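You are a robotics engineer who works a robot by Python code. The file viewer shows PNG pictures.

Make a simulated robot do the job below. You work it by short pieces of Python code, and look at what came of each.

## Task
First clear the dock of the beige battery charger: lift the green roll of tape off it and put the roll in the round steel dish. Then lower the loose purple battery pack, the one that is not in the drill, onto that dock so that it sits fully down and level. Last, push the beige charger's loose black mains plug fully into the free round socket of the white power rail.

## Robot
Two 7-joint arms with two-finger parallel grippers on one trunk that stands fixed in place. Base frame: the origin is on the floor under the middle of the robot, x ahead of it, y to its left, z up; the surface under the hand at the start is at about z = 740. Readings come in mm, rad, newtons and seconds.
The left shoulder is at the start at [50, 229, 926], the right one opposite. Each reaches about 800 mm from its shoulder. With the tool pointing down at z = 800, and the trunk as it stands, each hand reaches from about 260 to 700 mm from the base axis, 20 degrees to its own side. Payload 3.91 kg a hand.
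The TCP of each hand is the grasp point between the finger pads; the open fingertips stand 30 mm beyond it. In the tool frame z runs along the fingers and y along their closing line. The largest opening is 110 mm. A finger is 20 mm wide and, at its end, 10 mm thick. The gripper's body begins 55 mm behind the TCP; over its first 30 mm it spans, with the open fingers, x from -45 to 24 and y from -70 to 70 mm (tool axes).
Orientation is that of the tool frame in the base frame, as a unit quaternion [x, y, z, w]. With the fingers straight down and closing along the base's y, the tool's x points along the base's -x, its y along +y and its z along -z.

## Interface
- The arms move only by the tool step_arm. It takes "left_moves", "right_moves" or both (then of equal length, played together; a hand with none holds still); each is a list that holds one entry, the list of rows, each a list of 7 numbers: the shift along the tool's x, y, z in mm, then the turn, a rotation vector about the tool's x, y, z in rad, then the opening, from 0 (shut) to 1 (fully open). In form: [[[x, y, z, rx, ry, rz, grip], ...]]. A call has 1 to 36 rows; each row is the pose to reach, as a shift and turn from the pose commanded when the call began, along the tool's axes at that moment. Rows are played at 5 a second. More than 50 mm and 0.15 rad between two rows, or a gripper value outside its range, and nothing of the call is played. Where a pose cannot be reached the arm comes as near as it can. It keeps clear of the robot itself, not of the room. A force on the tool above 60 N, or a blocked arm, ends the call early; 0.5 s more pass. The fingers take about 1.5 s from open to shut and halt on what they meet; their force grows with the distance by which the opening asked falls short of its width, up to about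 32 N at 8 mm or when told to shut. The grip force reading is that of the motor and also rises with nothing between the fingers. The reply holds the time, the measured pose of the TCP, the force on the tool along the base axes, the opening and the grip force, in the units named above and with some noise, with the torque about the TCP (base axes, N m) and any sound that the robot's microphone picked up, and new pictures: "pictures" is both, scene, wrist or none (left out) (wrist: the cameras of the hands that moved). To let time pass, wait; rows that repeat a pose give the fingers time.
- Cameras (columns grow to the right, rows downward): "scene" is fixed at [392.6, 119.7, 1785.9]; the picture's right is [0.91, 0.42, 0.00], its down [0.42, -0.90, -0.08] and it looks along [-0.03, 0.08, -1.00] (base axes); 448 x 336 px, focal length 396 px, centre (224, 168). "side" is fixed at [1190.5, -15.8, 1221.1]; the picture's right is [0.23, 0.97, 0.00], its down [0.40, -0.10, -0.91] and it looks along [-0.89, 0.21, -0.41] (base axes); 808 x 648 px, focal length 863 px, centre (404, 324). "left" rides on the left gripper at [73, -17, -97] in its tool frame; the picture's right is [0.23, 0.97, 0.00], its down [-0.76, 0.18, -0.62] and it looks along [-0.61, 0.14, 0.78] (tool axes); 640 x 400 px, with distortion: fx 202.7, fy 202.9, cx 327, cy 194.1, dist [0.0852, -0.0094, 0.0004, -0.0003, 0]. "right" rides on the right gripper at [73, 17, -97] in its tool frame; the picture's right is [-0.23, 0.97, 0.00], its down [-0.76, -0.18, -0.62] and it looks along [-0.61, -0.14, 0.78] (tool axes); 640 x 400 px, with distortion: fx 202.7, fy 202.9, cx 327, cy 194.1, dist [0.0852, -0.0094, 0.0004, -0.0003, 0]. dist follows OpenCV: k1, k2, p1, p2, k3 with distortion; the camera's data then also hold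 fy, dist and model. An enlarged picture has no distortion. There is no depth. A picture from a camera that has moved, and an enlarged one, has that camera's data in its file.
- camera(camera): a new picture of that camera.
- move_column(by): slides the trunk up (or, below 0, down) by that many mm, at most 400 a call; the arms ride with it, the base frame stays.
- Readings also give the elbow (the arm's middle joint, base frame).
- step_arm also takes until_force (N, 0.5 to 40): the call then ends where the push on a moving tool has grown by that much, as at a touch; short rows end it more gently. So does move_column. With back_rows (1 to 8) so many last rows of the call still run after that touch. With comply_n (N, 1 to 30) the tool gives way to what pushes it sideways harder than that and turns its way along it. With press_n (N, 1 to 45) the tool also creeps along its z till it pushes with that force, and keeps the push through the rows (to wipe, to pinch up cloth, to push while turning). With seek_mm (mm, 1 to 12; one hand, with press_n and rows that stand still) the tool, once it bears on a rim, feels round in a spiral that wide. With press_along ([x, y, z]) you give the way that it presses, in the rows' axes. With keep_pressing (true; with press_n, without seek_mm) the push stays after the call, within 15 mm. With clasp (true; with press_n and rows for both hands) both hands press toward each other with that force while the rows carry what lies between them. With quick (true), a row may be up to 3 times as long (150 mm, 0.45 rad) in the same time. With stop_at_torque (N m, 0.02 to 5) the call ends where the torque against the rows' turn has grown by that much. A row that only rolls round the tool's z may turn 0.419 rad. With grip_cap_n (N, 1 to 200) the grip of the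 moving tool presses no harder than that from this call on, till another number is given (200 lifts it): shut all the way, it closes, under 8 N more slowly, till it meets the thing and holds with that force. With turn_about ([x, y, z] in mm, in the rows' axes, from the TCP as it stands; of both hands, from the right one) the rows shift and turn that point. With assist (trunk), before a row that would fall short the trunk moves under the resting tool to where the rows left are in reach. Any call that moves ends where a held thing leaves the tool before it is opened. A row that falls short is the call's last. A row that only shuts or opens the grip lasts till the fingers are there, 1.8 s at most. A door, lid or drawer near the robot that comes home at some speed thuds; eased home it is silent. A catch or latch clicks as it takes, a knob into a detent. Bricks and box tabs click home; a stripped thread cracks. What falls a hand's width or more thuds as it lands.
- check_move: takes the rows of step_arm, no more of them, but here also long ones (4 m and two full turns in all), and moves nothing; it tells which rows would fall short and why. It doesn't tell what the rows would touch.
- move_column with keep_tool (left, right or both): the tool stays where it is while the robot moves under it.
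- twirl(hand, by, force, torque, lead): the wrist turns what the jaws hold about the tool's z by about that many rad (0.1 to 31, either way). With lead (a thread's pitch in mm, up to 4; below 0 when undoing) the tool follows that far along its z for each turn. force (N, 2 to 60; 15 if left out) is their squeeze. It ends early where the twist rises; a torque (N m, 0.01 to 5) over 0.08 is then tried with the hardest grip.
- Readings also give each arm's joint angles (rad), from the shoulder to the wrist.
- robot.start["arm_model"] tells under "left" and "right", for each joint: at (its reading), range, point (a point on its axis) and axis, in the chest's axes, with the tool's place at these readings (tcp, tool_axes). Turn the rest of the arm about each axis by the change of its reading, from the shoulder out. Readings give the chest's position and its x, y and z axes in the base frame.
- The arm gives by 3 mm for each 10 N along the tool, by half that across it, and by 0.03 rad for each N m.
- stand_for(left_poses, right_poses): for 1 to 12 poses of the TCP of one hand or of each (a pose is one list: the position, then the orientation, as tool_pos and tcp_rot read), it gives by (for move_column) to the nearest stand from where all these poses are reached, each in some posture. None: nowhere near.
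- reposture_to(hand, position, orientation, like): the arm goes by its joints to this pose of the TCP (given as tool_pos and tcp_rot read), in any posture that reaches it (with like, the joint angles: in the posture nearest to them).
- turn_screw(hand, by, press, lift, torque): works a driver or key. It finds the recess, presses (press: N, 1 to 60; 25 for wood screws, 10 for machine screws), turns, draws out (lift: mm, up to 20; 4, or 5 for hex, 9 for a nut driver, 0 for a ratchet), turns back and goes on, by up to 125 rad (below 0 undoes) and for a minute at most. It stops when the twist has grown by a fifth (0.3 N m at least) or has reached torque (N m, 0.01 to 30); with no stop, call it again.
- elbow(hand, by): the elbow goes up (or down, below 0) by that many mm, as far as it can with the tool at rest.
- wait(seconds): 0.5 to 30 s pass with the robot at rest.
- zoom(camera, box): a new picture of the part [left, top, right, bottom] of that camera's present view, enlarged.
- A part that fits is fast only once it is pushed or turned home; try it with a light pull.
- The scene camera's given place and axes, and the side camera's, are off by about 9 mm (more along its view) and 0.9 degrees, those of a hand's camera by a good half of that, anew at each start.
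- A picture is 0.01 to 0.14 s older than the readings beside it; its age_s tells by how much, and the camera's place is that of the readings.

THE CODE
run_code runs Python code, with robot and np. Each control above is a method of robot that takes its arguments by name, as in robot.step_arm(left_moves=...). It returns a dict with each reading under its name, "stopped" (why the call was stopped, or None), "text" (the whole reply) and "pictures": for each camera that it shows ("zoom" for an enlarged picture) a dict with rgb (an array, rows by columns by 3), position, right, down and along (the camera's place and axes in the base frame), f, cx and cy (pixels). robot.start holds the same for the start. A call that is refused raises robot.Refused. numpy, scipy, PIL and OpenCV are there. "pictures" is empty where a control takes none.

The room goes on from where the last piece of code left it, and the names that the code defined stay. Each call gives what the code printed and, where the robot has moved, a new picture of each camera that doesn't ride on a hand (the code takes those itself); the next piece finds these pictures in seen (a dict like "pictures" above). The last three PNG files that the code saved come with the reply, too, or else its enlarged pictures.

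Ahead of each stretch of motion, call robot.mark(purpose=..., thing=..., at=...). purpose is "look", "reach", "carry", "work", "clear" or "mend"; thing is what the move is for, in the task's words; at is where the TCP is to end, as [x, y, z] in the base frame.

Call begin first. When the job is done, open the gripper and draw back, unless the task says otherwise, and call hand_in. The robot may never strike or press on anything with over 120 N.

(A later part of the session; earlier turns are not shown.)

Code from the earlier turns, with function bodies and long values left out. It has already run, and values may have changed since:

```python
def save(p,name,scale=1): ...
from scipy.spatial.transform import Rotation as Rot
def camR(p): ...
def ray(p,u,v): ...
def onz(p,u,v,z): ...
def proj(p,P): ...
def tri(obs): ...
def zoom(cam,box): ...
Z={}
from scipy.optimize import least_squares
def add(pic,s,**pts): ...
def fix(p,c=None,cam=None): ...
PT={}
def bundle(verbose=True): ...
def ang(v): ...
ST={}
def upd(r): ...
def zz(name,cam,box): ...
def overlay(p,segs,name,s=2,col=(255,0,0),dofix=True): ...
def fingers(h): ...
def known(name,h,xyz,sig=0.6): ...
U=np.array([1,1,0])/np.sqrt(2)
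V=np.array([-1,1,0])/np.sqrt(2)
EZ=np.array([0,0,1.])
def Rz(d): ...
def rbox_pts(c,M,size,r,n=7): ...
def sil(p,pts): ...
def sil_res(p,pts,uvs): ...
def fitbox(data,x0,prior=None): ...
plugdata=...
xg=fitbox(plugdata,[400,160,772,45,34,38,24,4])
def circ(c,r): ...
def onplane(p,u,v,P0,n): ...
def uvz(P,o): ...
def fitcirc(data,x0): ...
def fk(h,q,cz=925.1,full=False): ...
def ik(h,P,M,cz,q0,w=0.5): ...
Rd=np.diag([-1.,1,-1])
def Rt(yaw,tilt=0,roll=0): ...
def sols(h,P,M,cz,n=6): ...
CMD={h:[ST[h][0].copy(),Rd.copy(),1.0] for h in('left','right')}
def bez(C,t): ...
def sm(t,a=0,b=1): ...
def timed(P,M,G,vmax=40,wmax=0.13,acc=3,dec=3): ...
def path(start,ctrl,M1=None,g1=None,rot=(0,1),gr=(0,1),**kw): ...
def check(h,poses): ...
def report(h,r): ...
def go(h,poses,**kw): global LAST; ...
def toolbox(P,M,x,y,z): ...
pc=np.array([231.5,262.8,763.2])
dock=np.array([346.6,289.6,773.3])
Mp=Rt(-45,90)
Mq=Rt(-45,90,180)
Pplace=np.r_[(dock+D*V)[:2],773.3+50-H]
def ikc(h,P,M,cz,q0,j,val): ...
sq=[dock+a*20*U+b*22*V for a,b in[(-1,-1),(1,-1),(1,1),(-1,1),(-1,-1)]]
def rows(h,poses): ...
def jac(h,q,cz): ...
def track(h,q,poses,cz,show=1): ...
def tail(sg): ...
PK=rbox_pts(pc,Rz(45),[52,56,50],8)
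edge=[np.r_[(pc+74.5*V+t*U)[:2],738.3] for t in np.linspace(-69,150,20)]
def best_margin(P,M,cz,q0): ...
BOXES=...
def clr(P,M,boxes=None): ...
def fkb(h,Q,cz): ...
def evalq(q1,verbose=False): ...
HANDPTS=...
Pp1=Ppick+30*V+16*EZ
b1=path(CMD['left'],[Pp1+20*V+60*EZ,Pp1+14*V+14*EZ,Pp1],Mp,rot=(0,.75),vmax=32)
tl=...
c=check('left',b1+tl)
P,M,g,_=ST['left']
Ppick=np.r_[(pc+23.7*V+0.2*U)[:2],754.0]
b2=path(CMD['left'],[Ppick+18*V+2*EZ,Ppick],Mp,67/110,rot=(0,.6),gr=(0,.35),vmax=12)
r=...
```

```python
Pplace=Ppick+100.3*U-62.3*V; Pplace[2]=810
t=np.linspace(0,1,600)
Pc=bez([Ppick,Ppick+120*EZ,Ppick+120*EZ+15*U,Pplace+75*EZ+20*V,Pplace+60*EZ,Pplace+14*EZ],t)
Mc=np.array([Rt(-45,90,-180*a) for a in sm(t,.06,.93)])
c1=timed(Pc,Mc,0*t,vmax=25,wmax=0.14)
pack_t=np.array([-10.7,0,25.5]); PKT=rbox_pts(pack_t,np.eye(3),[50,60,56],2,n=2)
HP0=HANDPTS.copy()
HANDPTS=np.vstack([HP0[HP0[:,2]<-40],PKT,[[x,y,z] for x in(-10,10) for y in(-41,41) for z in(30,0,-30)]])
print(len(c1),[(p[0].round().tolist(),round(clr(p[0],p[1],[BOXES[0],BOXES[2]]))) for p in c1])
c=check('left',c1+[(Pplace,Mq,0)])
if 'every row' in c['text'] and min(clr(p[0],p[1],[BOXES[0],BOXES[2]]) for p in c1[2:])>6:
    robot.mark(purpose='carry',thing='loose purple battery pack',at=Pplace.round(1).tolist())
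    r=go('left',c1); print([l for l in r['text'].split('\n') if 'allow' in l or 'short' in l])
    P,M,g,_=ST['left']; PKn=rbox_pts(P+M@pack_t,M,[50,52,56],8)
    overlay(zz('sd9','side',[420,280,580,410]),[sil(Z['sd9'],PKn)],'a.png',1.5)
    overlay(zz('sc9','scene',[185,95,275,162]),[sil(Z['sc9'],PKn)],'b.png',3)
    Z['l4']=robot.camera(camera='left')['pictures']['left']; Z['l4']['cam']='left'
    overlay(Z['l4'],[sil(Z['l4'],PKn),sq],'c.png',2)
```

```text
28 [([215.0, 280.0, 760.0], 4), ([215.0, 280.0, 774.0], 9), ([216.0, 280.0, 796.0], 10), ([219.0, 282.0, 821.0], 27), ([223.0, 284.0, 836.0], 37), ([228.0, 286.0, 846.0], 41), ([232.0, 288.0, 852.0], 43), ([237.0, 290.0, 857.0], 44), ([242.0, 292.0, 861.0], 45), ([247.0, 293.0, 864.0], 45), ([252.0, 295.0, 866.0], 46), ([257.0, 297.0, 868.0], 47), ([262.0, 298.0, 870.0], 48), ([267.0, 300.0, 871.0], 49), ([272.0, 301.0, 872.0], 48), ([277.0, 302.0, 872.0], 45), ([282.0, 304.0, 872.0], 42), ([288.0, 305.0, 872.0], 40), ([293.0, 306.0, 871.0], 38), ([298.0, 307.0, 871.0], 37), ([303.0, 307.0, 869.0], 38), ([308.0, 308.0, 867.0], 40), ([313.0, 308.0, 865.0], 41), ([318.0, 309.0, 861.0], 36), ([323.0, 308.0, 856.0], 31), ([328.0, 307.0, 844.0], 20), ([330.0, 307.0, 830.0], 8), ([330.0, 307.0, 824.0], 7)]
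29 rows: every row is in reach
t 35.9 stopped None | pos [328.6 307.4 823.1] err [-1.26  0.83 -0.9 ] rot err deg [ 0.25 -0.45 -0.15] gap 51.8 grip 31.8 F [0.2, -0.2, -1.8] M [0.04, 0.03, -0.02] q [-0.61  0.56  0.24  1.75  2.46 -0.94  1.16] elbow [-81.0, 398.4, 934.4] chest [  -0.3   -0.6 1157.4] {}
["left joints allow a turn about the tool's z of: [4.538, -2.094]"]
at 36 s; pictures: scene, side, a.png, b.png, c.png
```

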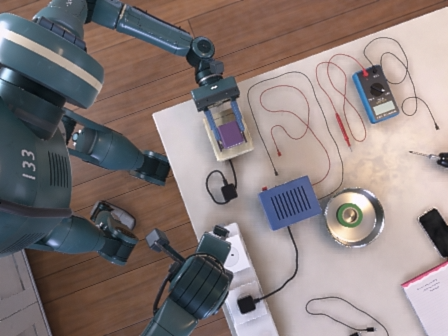

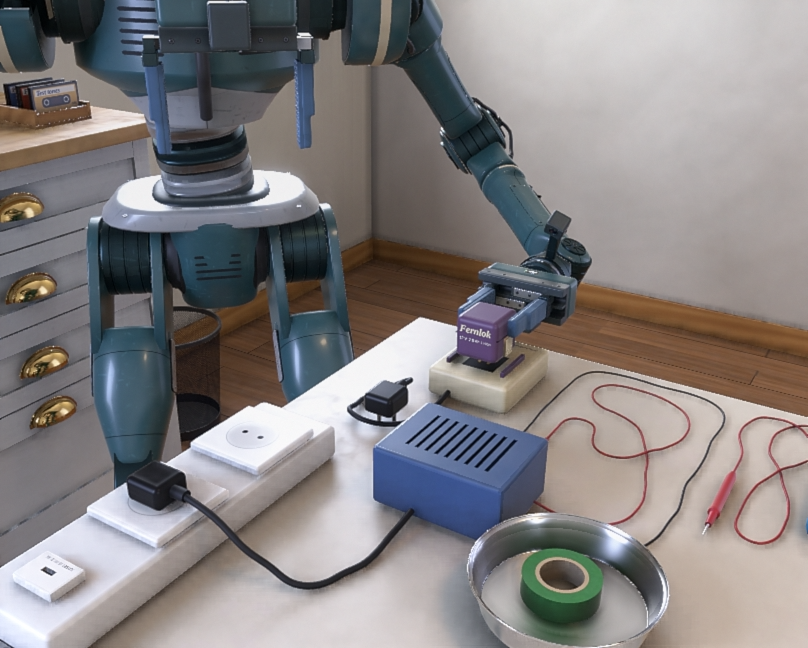

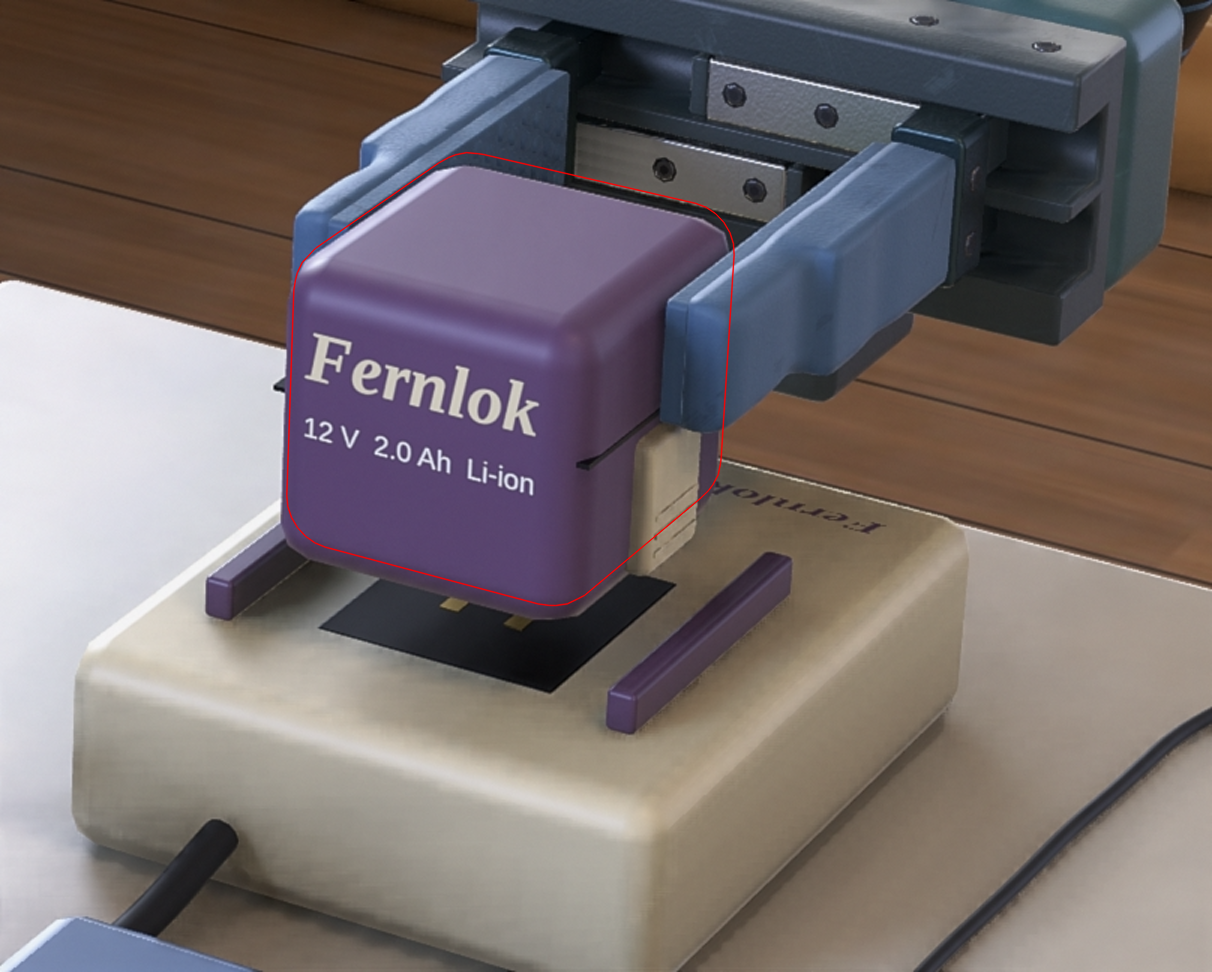

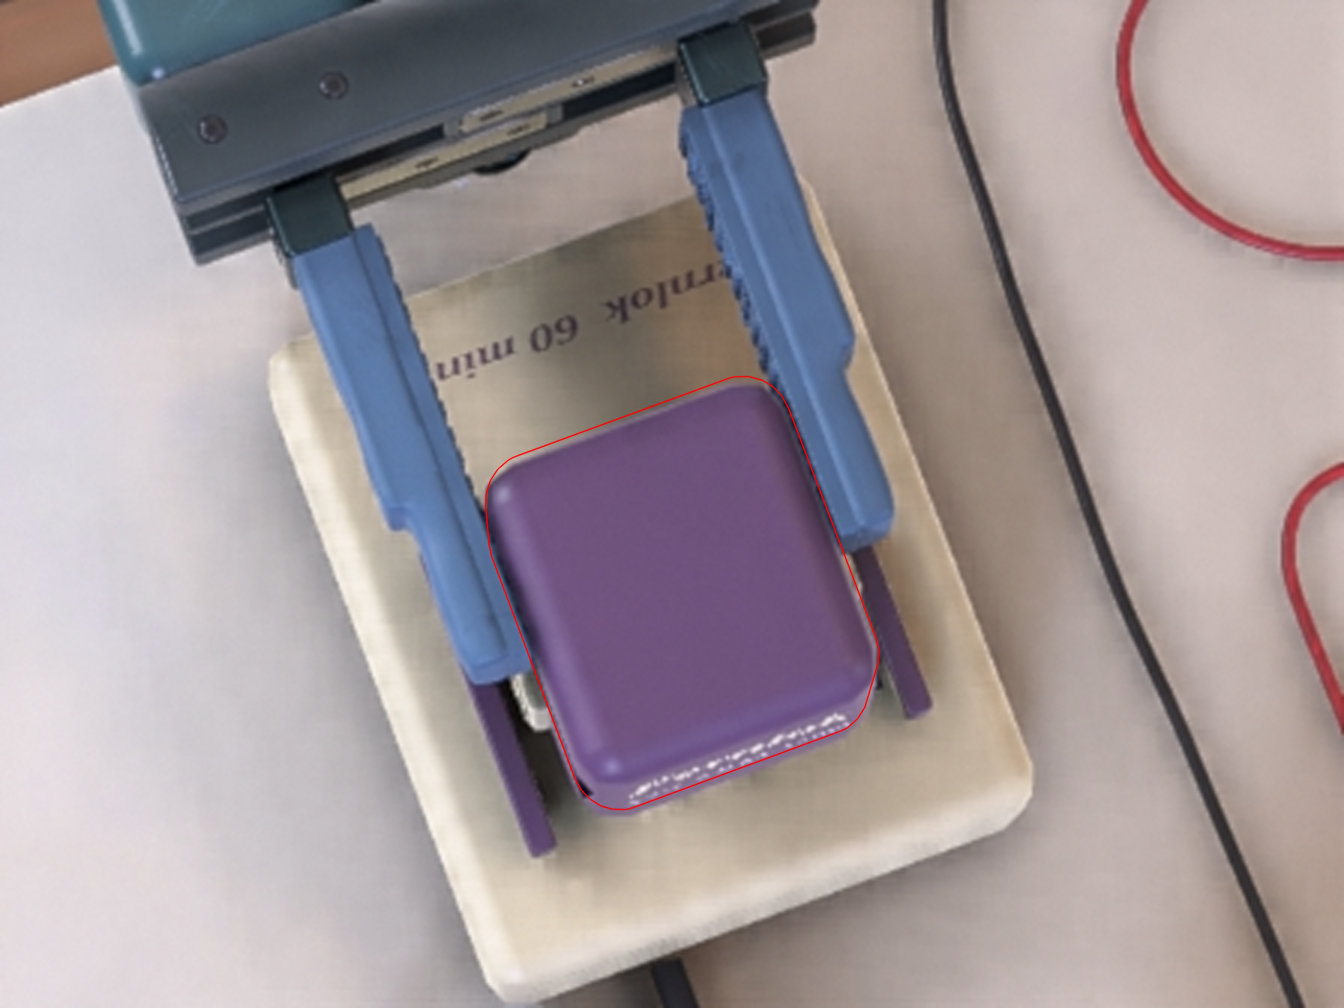

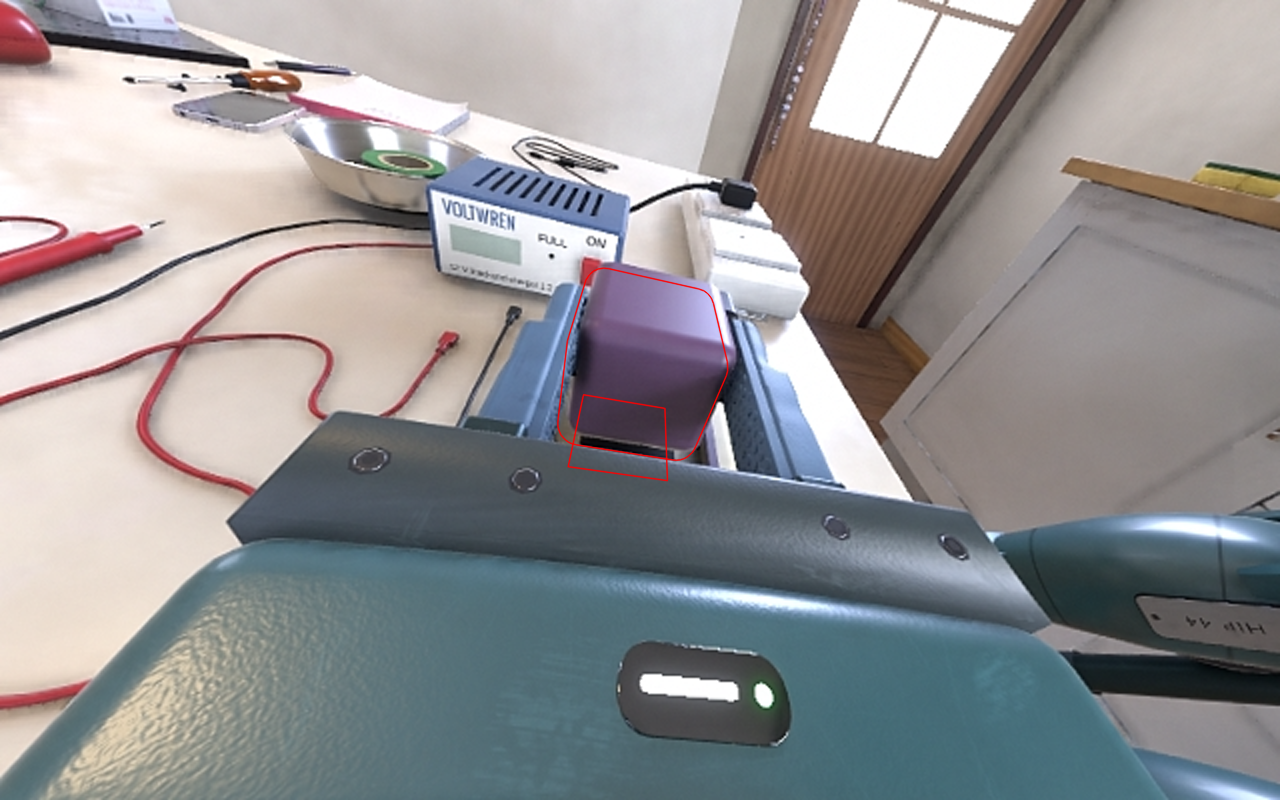

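```python
def fitpose(data,c0,M0,size,rad,wrot=0.3):
    def f(x):
        pts=rbox_pts(c0+x[:3],Rot.from_rotvec(np.radians(x[3:])).as_matrix()@M0,size,rad)
        return np.concatenate([sil_res(Z[k],pts,np.array(uv)/s) for k,s,uv in data]+[x[3:]*wrot])
    s=least_squares(f,np.zeros(6)+.01,diff_step=1e-2); print('centre',c0+s.x[:3],'rot',s.x[3:],'rms',np.sqrt(np.mean(s.fun**2)).round(2)); return c0+s.x[:3]
cn=fitpose([('sd9',1.5,[(287,330),(282,500),(350,571),(500,611),(600,597),(520,176),(660,208),(400,197),(330,248),(719,460)]),('sc9',3,[(560,449),(700,398),(680,797),(810,749),(570,760),(868,625)])],P+M@pack_t,Rz(45),[52,56,50],8)
off=uvz(cn,dock); print(off, 'gap',cn[2]-25-773.3)
if abs(off[0])<3 and abs(off[1])<3:
    P0=CMD['left'][0].copy(); sh=-off[0]*U-off[1]*V
    r=go('left',[(P0+sh*min(1,d/6)-d*EZ,Mq,0.0) for d in(3,6,8.5,10.5,12,13.5,15,16.5,18)],until_force=5)
    PKd=rbox_pts(dock+25*EZ,Rz(45),[52,56,50],8)
    overlay(zz('sd10','side',[420,280,580,410]),[sil(Z['sd9'],PKd)],'a.png',1.5)
    overlay(zz('sc10','scene',[185,95,275,162]),[sil(Z['sc9'],PKd)],'b.png',3)
```

```text
centre [347.26 288.56 810.53] rot [ 1.   -0.13  0.05] rms 0.21
[ -0.27  -1.2  810.53] gap 12.22980996625688
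t 38.0 stopped stopped in row 8 (left hand): the force on the tool changed by as much as was asked; the commanded pose now lies on the row's line, as far along as the tool got | pos [330.3 307.2 811.8] err [ 1.1  -0.41  5.8 ] rot err deg [ 0.01 -0.18 -0.15] gap 51.8 grip 31.6 F [0.2, 0.1, 0.2] M [0.01, 0.09, 0.0] q [-0.59  0.55  0.23  1.71  2.45 -0.96  1.14] elbow [-78.8, 396.3, 930.1] chest [  -0.4   -0.7 1157.4] {}
time: 38.0
left_tool_pos: [330.3, 307.2, 811.8]
left_tcp_rot: [0.652, -0.272, 0.654, 0.271]
left_wrist_force: [0.2, 0.1, 0.2]
left_moment: [0.01, 0.09, 0.0]
left_finger_gap: 51.8
left_gripper_force: 31.6
left_joint angles: [-0.588, 0.553, 0.23, 1.709, 2.454, -0.962, 1.141]
left_elbow: [-78.8, 396.3, 930.1]
right_tool_pos: [416.3, 20.9, 1075.9]
right_tcp_rot: [0.0, 1.0, 0.0, 0.001]
right_wrist_force: [0.6, -1.0, 0.1]
right_moment: [-0.01, -0.01, 0.02]
right_finger_gap: 109.9
right_gripper_force: 0.0
right_joint angles: [1.946, 0.194, -1.672, 1.587, -1.203, 1.541, -1.775]
right_elbow: [338.1, -268.1, 1266.1]
left joints allow a turn about the tool's z of: [4.363, -2.094]
trunk travel left (down, up): [-377.0, 126.0]
chest position: [-0.4, -0.7, 1157.4]
chest axes: [[1.0, 0.0, 0.0], [0.0, 1.0, 0.0], [0.0, 0.0, 1.0]]
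heard: snap
stopped in row 8 (left hand): the force on the tool changed by as much as was asked; the commanded pose now lies on the row's line, as far along as the tool got
at 38 s; pictures: scene, side, a.png, b.png
```

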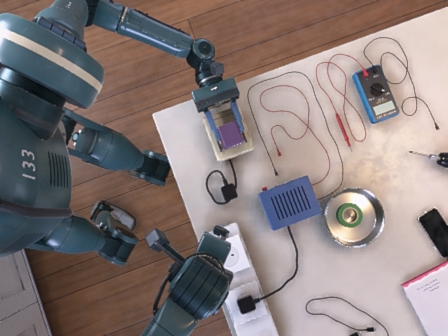

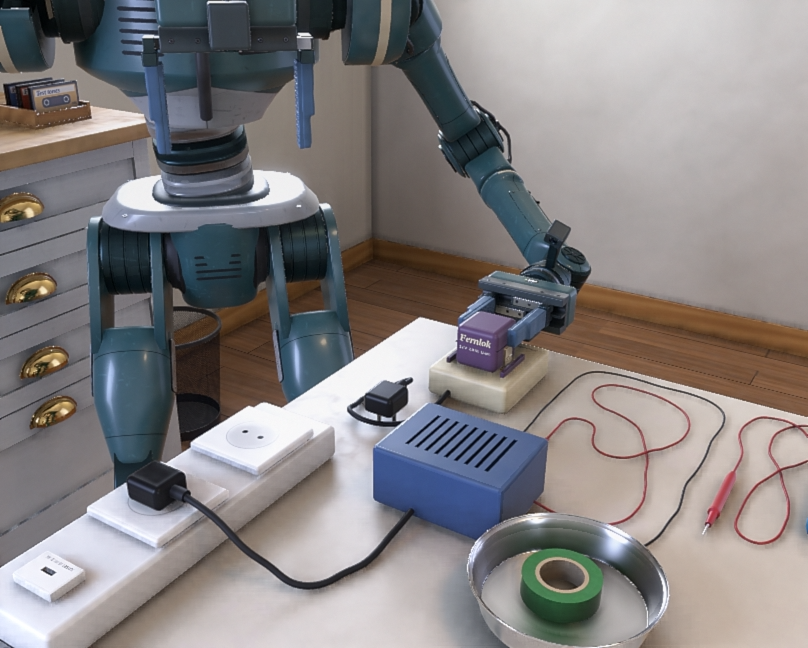

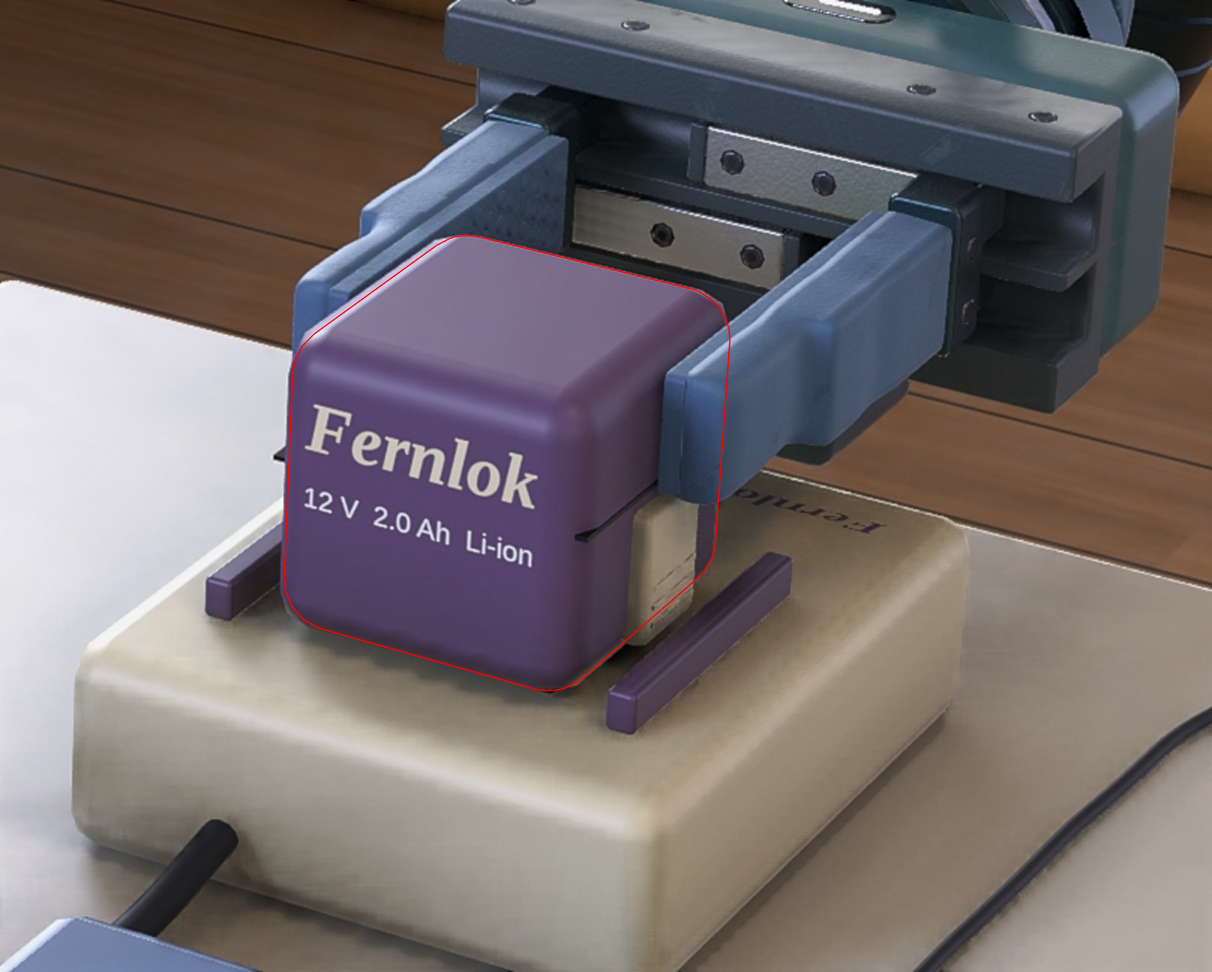

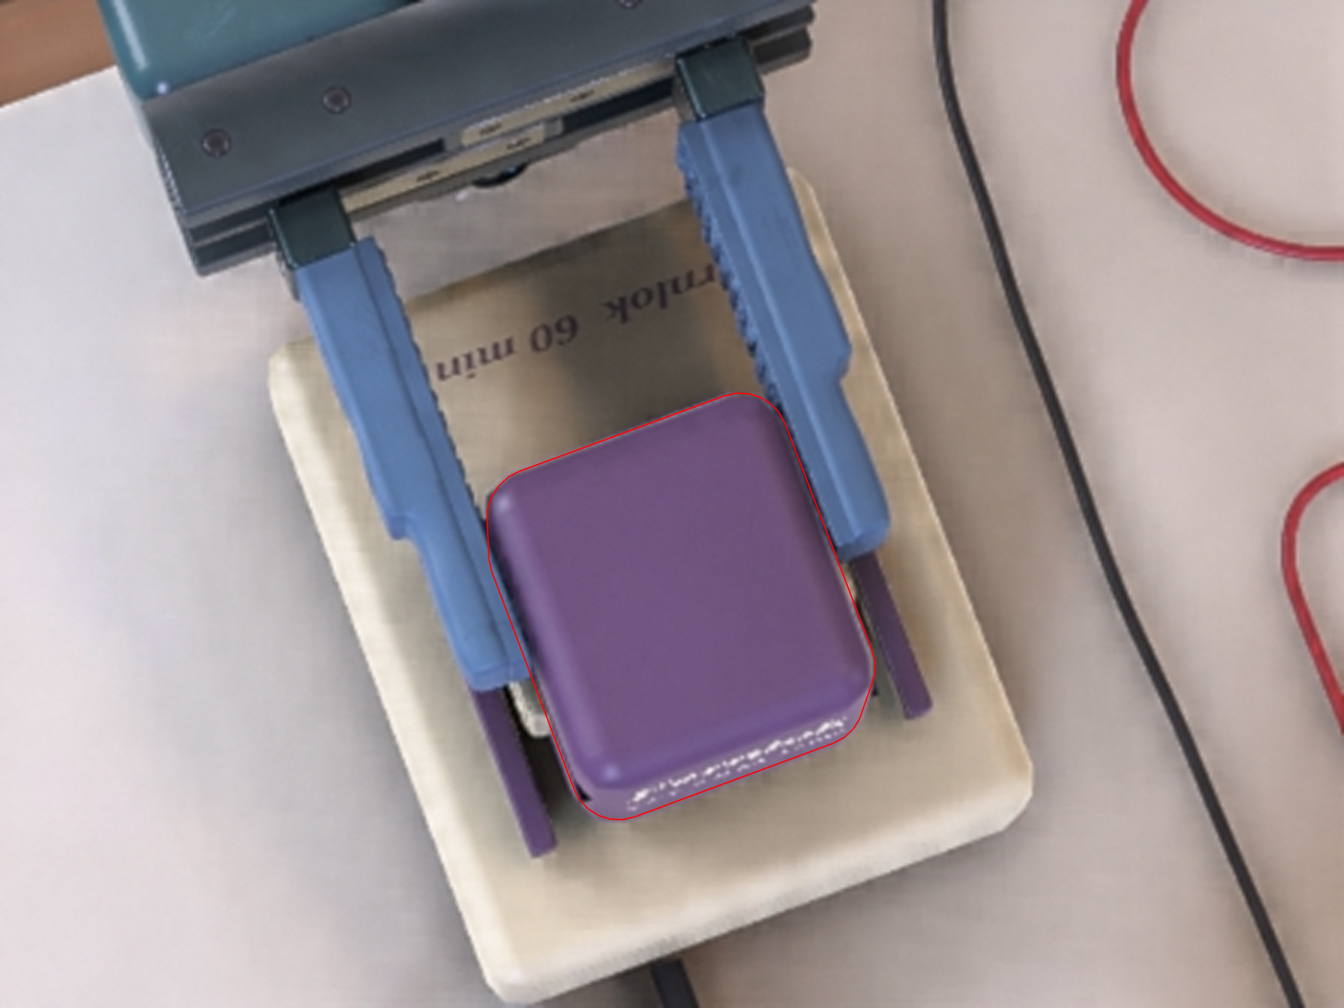

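```python
P0=CMD['left'][0].copy()
robot.mark(purpose='work',thing='loose purple battery pack',at=(P0-1*EZ).round(1).tolist())
r=go('left',[(P0-d*EZ,Mq,0.0) for d in(1,2)]); print([l for l in r['text'].split('\n') if 'heard' in l])
overlay(zz('sd11','side',[420,280,580,410]),[sil(Z['sd9'],PKd)],'a.png',1.5)
```

```text
t 38.5 stopped None | pos [330.4 307.1 811.7] err [ 0.1 -0.1  1.9] rot err deg [-0.14 -0.12 -0.15] gap 51.8 grip 32.5 F [-1.7, 2.4, 5.4] M [-0.04, 0.24, -0.08] q [-0.58  0.55  0.23  1.71  2.45 -0.96  1.14] elbow [-77.0, 397.9, 926.9] chest [  -0.7   -0.8 1157.5] {}
['heard: snap']
at 39 s; pictures: scene, side, a.png
```

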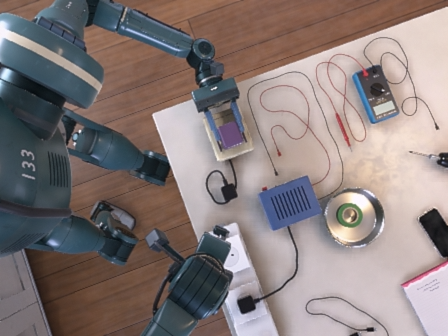

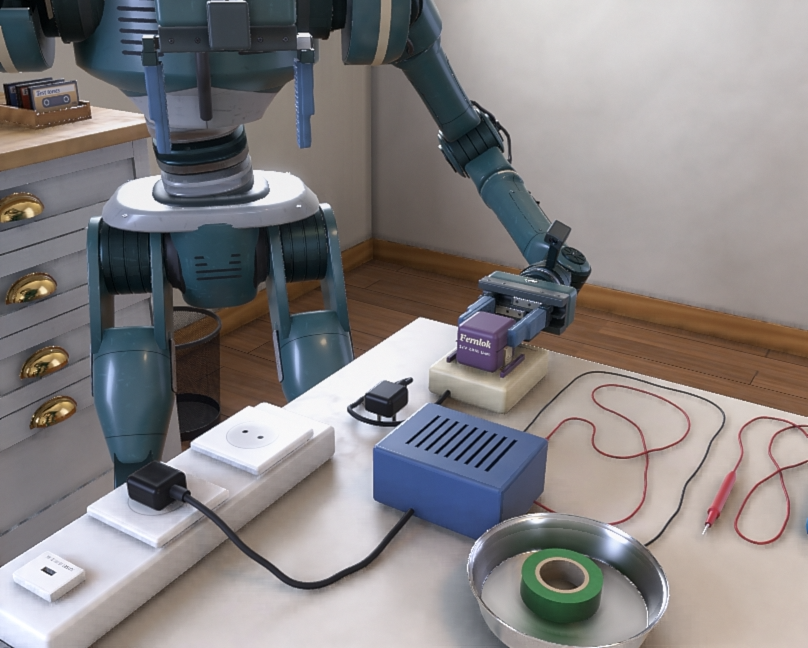

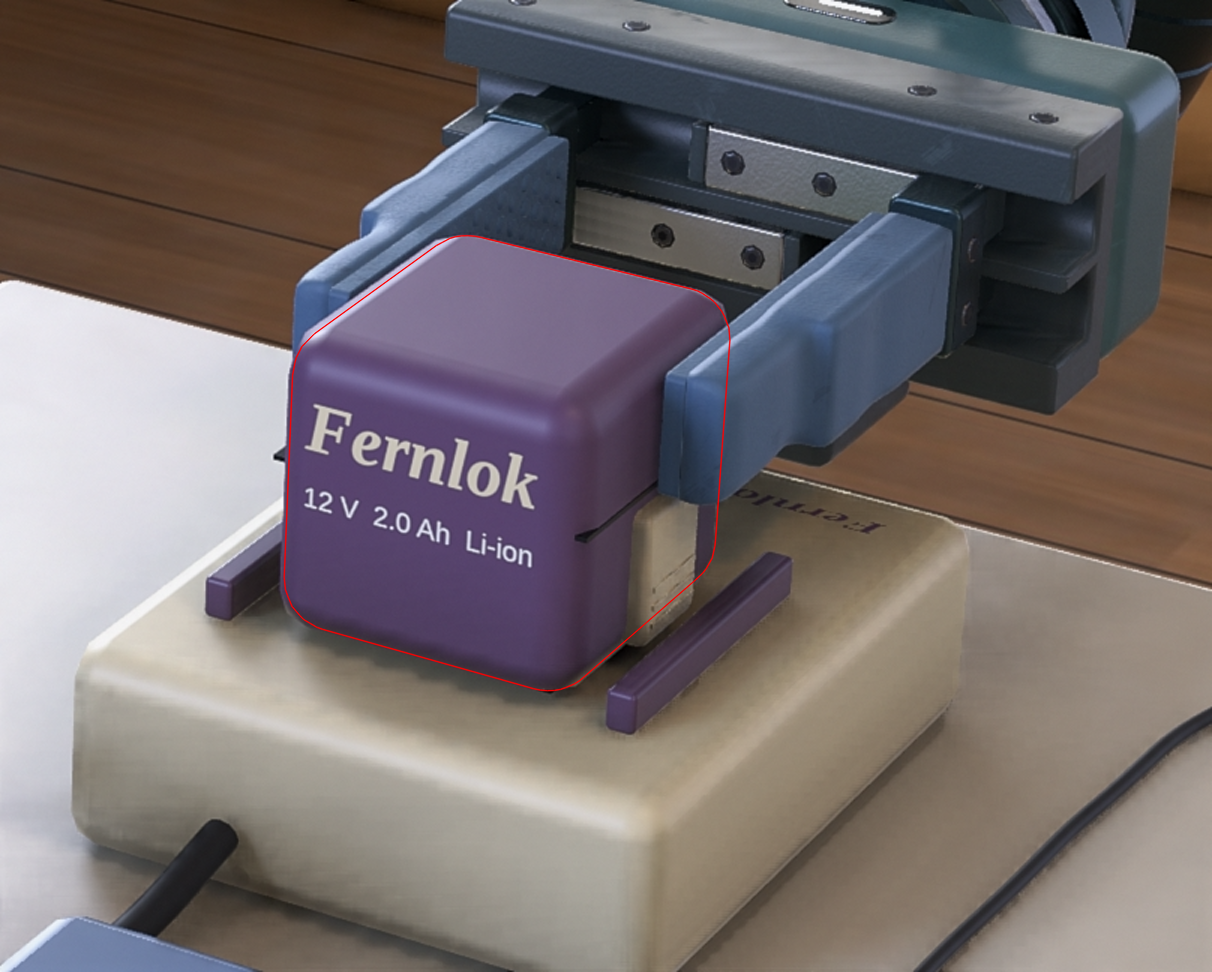

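```python
P0=CMD['left'][0].copy(); Pout=P0+95*V+55*EZ
d1=path((P0+1*EZ,Mq,0.66),[P0+40*V+12*EZ,Pout],Mq,0.85,vmax=35)
c=check('left',d1)
robot.mark(purpose='clear',thing='loose purple battery pack',at=Pout.round(1).tolist())
r=go('left',[(P0,Mq,0.66)]); print([l for l in r['text'].split('\n') if 'heard' in l])
if r['left_finger_gap']>66 and 'every row' in c['text']:
    r=go('left',d1); print([l for l in r['text'].split('\n') if 'heard' in l or 'short' in l])
overlay(zz('sd12','side',[420,280,580,410]),[sil(Z['sd9'],PKd)],'a.png',1.5)
overlay(zz('sc12','scene',[185,95,275,162]),[sil(Z['sc9'],PKd)],'b.png',3)
xg=fitbox(plugdata,xg); PG=rbox_pts(xg[:3],Rz(xg[3]),xg[4:7],xg[7])
overlay(zz('sd13','side',[330,355,450,445]),[sil(Z['sd_plug'],PG)],'c.png',1)
```

```text
6 rows: every row is in reach
t 40.0 stopped None | pos [330.4 307.  811.7] err [ 0.1 -0.2  1.9] rot err deg [-0.03 -0.07 -0.26] gap 72.8 grip 0.0 F [-0.6, -0.4, -0.6] M [0.01, 0.02, 0.03] q [-0.59  0.55  0.23  1.71  2.45 -0.96  1.14] elbow [-78.3, 396.9, 924.3] chest [  -0.4   -0.7 1157.4] {'left_mean force': [-0.06, 0.15, 0.21], 'right_mean force': [0.22, 0.03, 0.05]}
['heard: snap']
t 41.7 stopped None | pos [259.9 374.6 866.3] err [-3.22  0.22  1.5 ] rot err deg [ 0.11  0.04 -0.18] gap 94.3 grip 0.0 F [1.0, -0.4, 0.6] M [0.04, -0.02, 0.02] q [-0.8   0.48  0.6   1.8   2.44 -1.2   1.29] elbow [-132.1, 382.9, 955.2] chest [  -0.2    1.1 1155.4] {}
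['heard: snap']
[402.55 160.63 769.02  45.46  35.51  39.74  23.96   5.88] rms 0.25
at 42 s; pictures: scene, side, a.png, b.png, c.png
```

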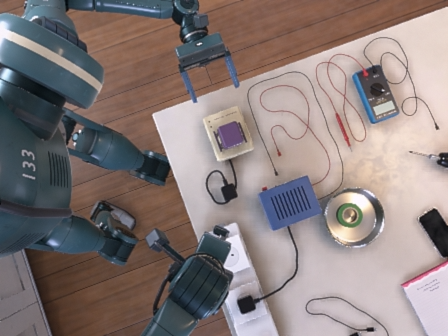

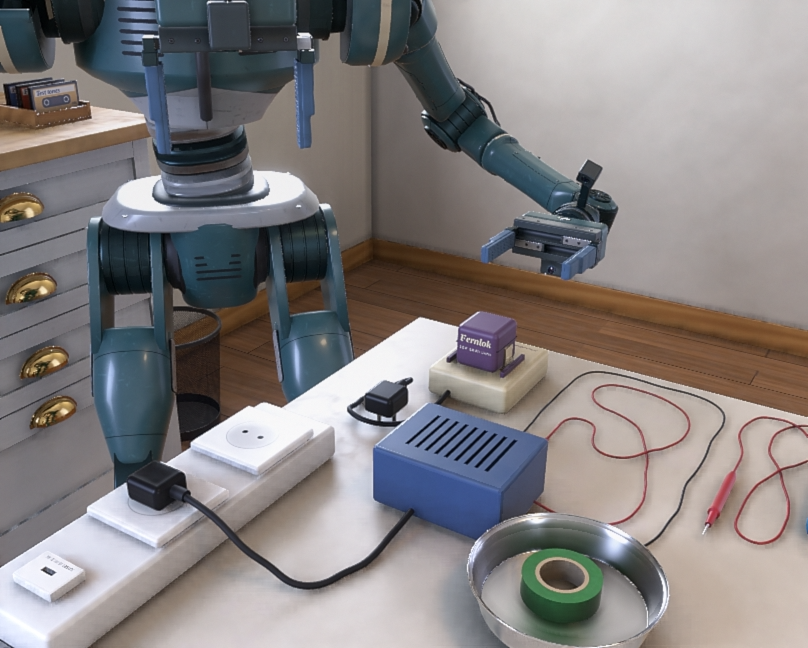

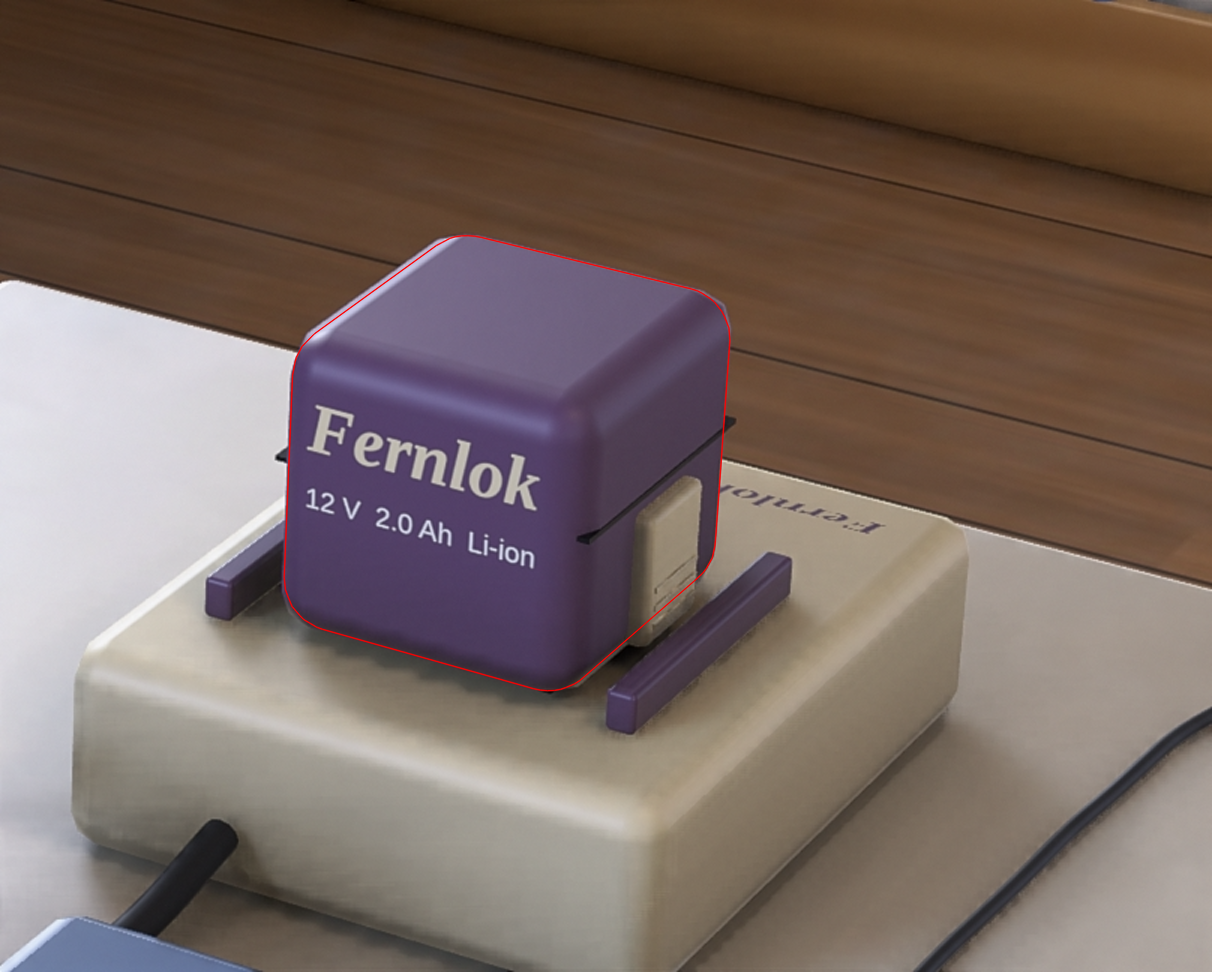

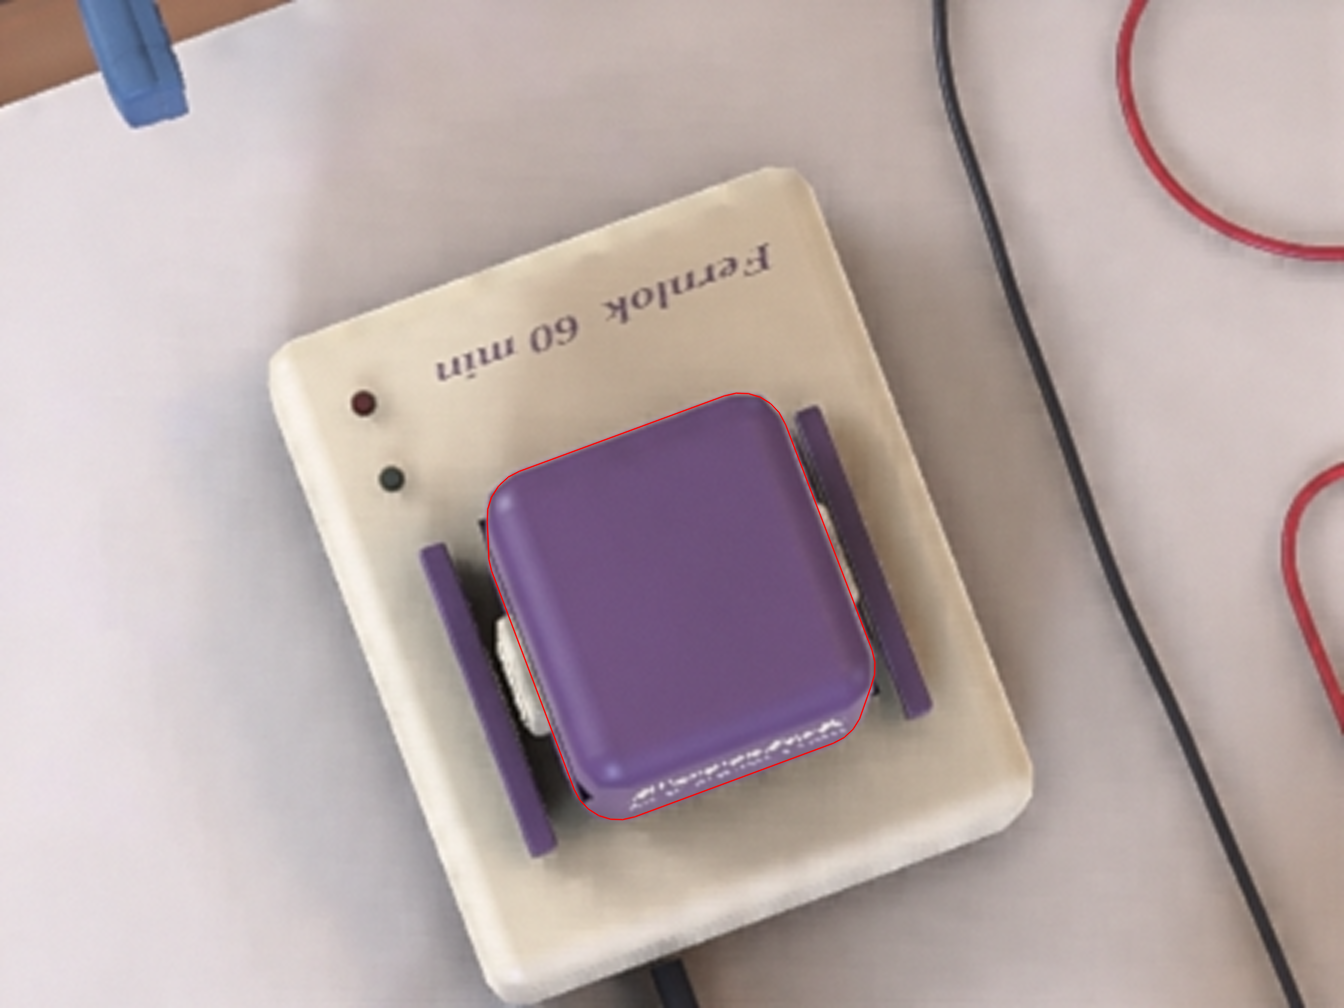

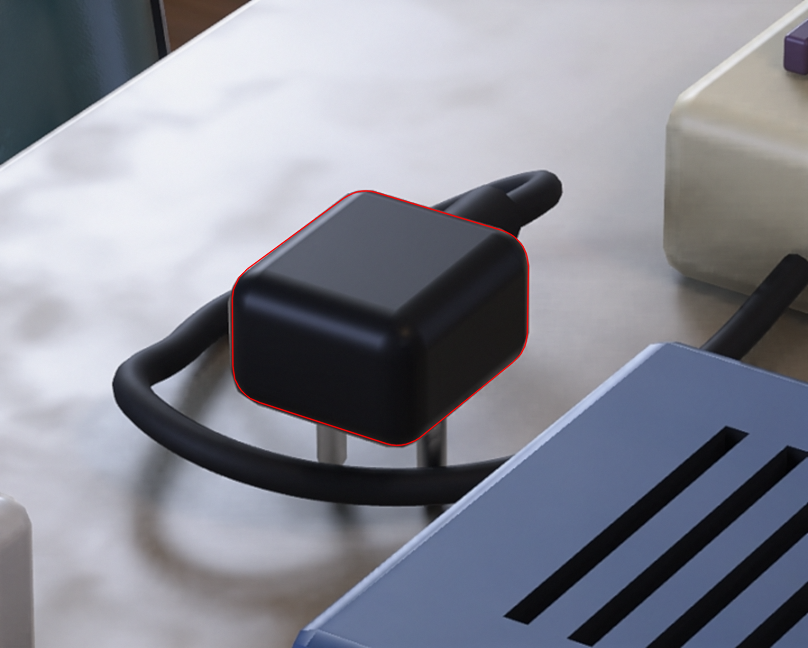

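```python
cz=ST['chest'][2]
CMD['right']=[np.array([415.7,20.7,1076.2]),Rd.copy(),1.0]
plug=xg[:3].copy(); sock=(PT['hA']+PT['hB'])/2
Mr=Rt(-45); Pgp=np.r_[plug[:2],791.5]; Ppp=Pgp+38*EZ
e1=path(CMD['right'],[Ppp+110*EZ,Ppp],Mr,56/110,rot=(0,.9),gr=(0,.9))
Pin=np.r_[sock[:2],791.5+sock[2]-757]
tl=[(Pgp,Mr,.5),(Pgp+70*EZ,Mr,.5),(Pin+30*EZ,Mr,.5),(Pin,Mr,.5)]
track('right',ST['right'][3],e1+tl,cz,2)
c=check('right',e1+tl)
if 'every row' in c['text']:
    robot.mark(purpose='reach',thing='black mains plug',at=Pgp.round(1).tolist())
    r=go('right',e1); print([l for l in r['text'].split('\n') if 'heard' in l or 'short' in l])
    overlay(zz('r1','right',[240,70,420,200]),[sil(Z['r1'],PG)]+fingers('right'),'a.png',2)
    overlay(zz('sd14','side',[320,325,460,440]),[sil(Z['sd_plug'],PG)]+fingers('right'),'b.png',1.5)
```

```text
0 [ 1.94  0.18 -1.68  1.58 -1.21  1.53 -1.76] [ 339. -264. 1265.] 0.0
2 [ 1.88  0.05 -1.73  1.51 -1.25  1.46 -1.64] [ 347. -226. 1247.] 0.0
4 [ 1.8  -0.1  -1.81  1.4  -1.3   1.36 -1.38] [ 350. -180. 1220.] 0.0
6 [ 1.72 -0.21 -1.88  1.29 -1.33  1.29 -1.13] [ 347. -147. 1193.] 0.0
8 [ 1.59 -0.31 -1.98  1.15 -1.37  1.21 -0.94] [ 340. -117. 1154.] 0.0
10 [ 1.53 -0.34 -2.02  1.09 -1.4   1.17 -0.96] [ 336. -109. 1134.] 0.0
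12 [ 1.59 -0.32 -1.98  1.14 -1.37  1.21 -0.94] [ 339. -115. 1154.] 0.0
14 [ 1.57  0.06 -2.07  1.32 -1.44  1.09 -1.12] [ 360. -229. 1144.] 0.0
15 rows: every row is in reach
t 45.0 stopped None | pos [403.6 158.5 830. ] err [ 1.05 -2.13  0.5 ] rot err deg [-0.15 -0.06  0.18] gap 56.7 grip 0.2 F [0.9, 0.1, -0.2] M [0.04, -0.05, 0.01] q [ 1.51 -0.33 -2.02  1.09 -1.41  1.17 -0.96] elbow [333.8, -110.7, 1133.1] chest [   0.3    0.5 1159. ] {}
['heard: snap']
at 45 s; pictures: scene, side, a.png, b.png
```

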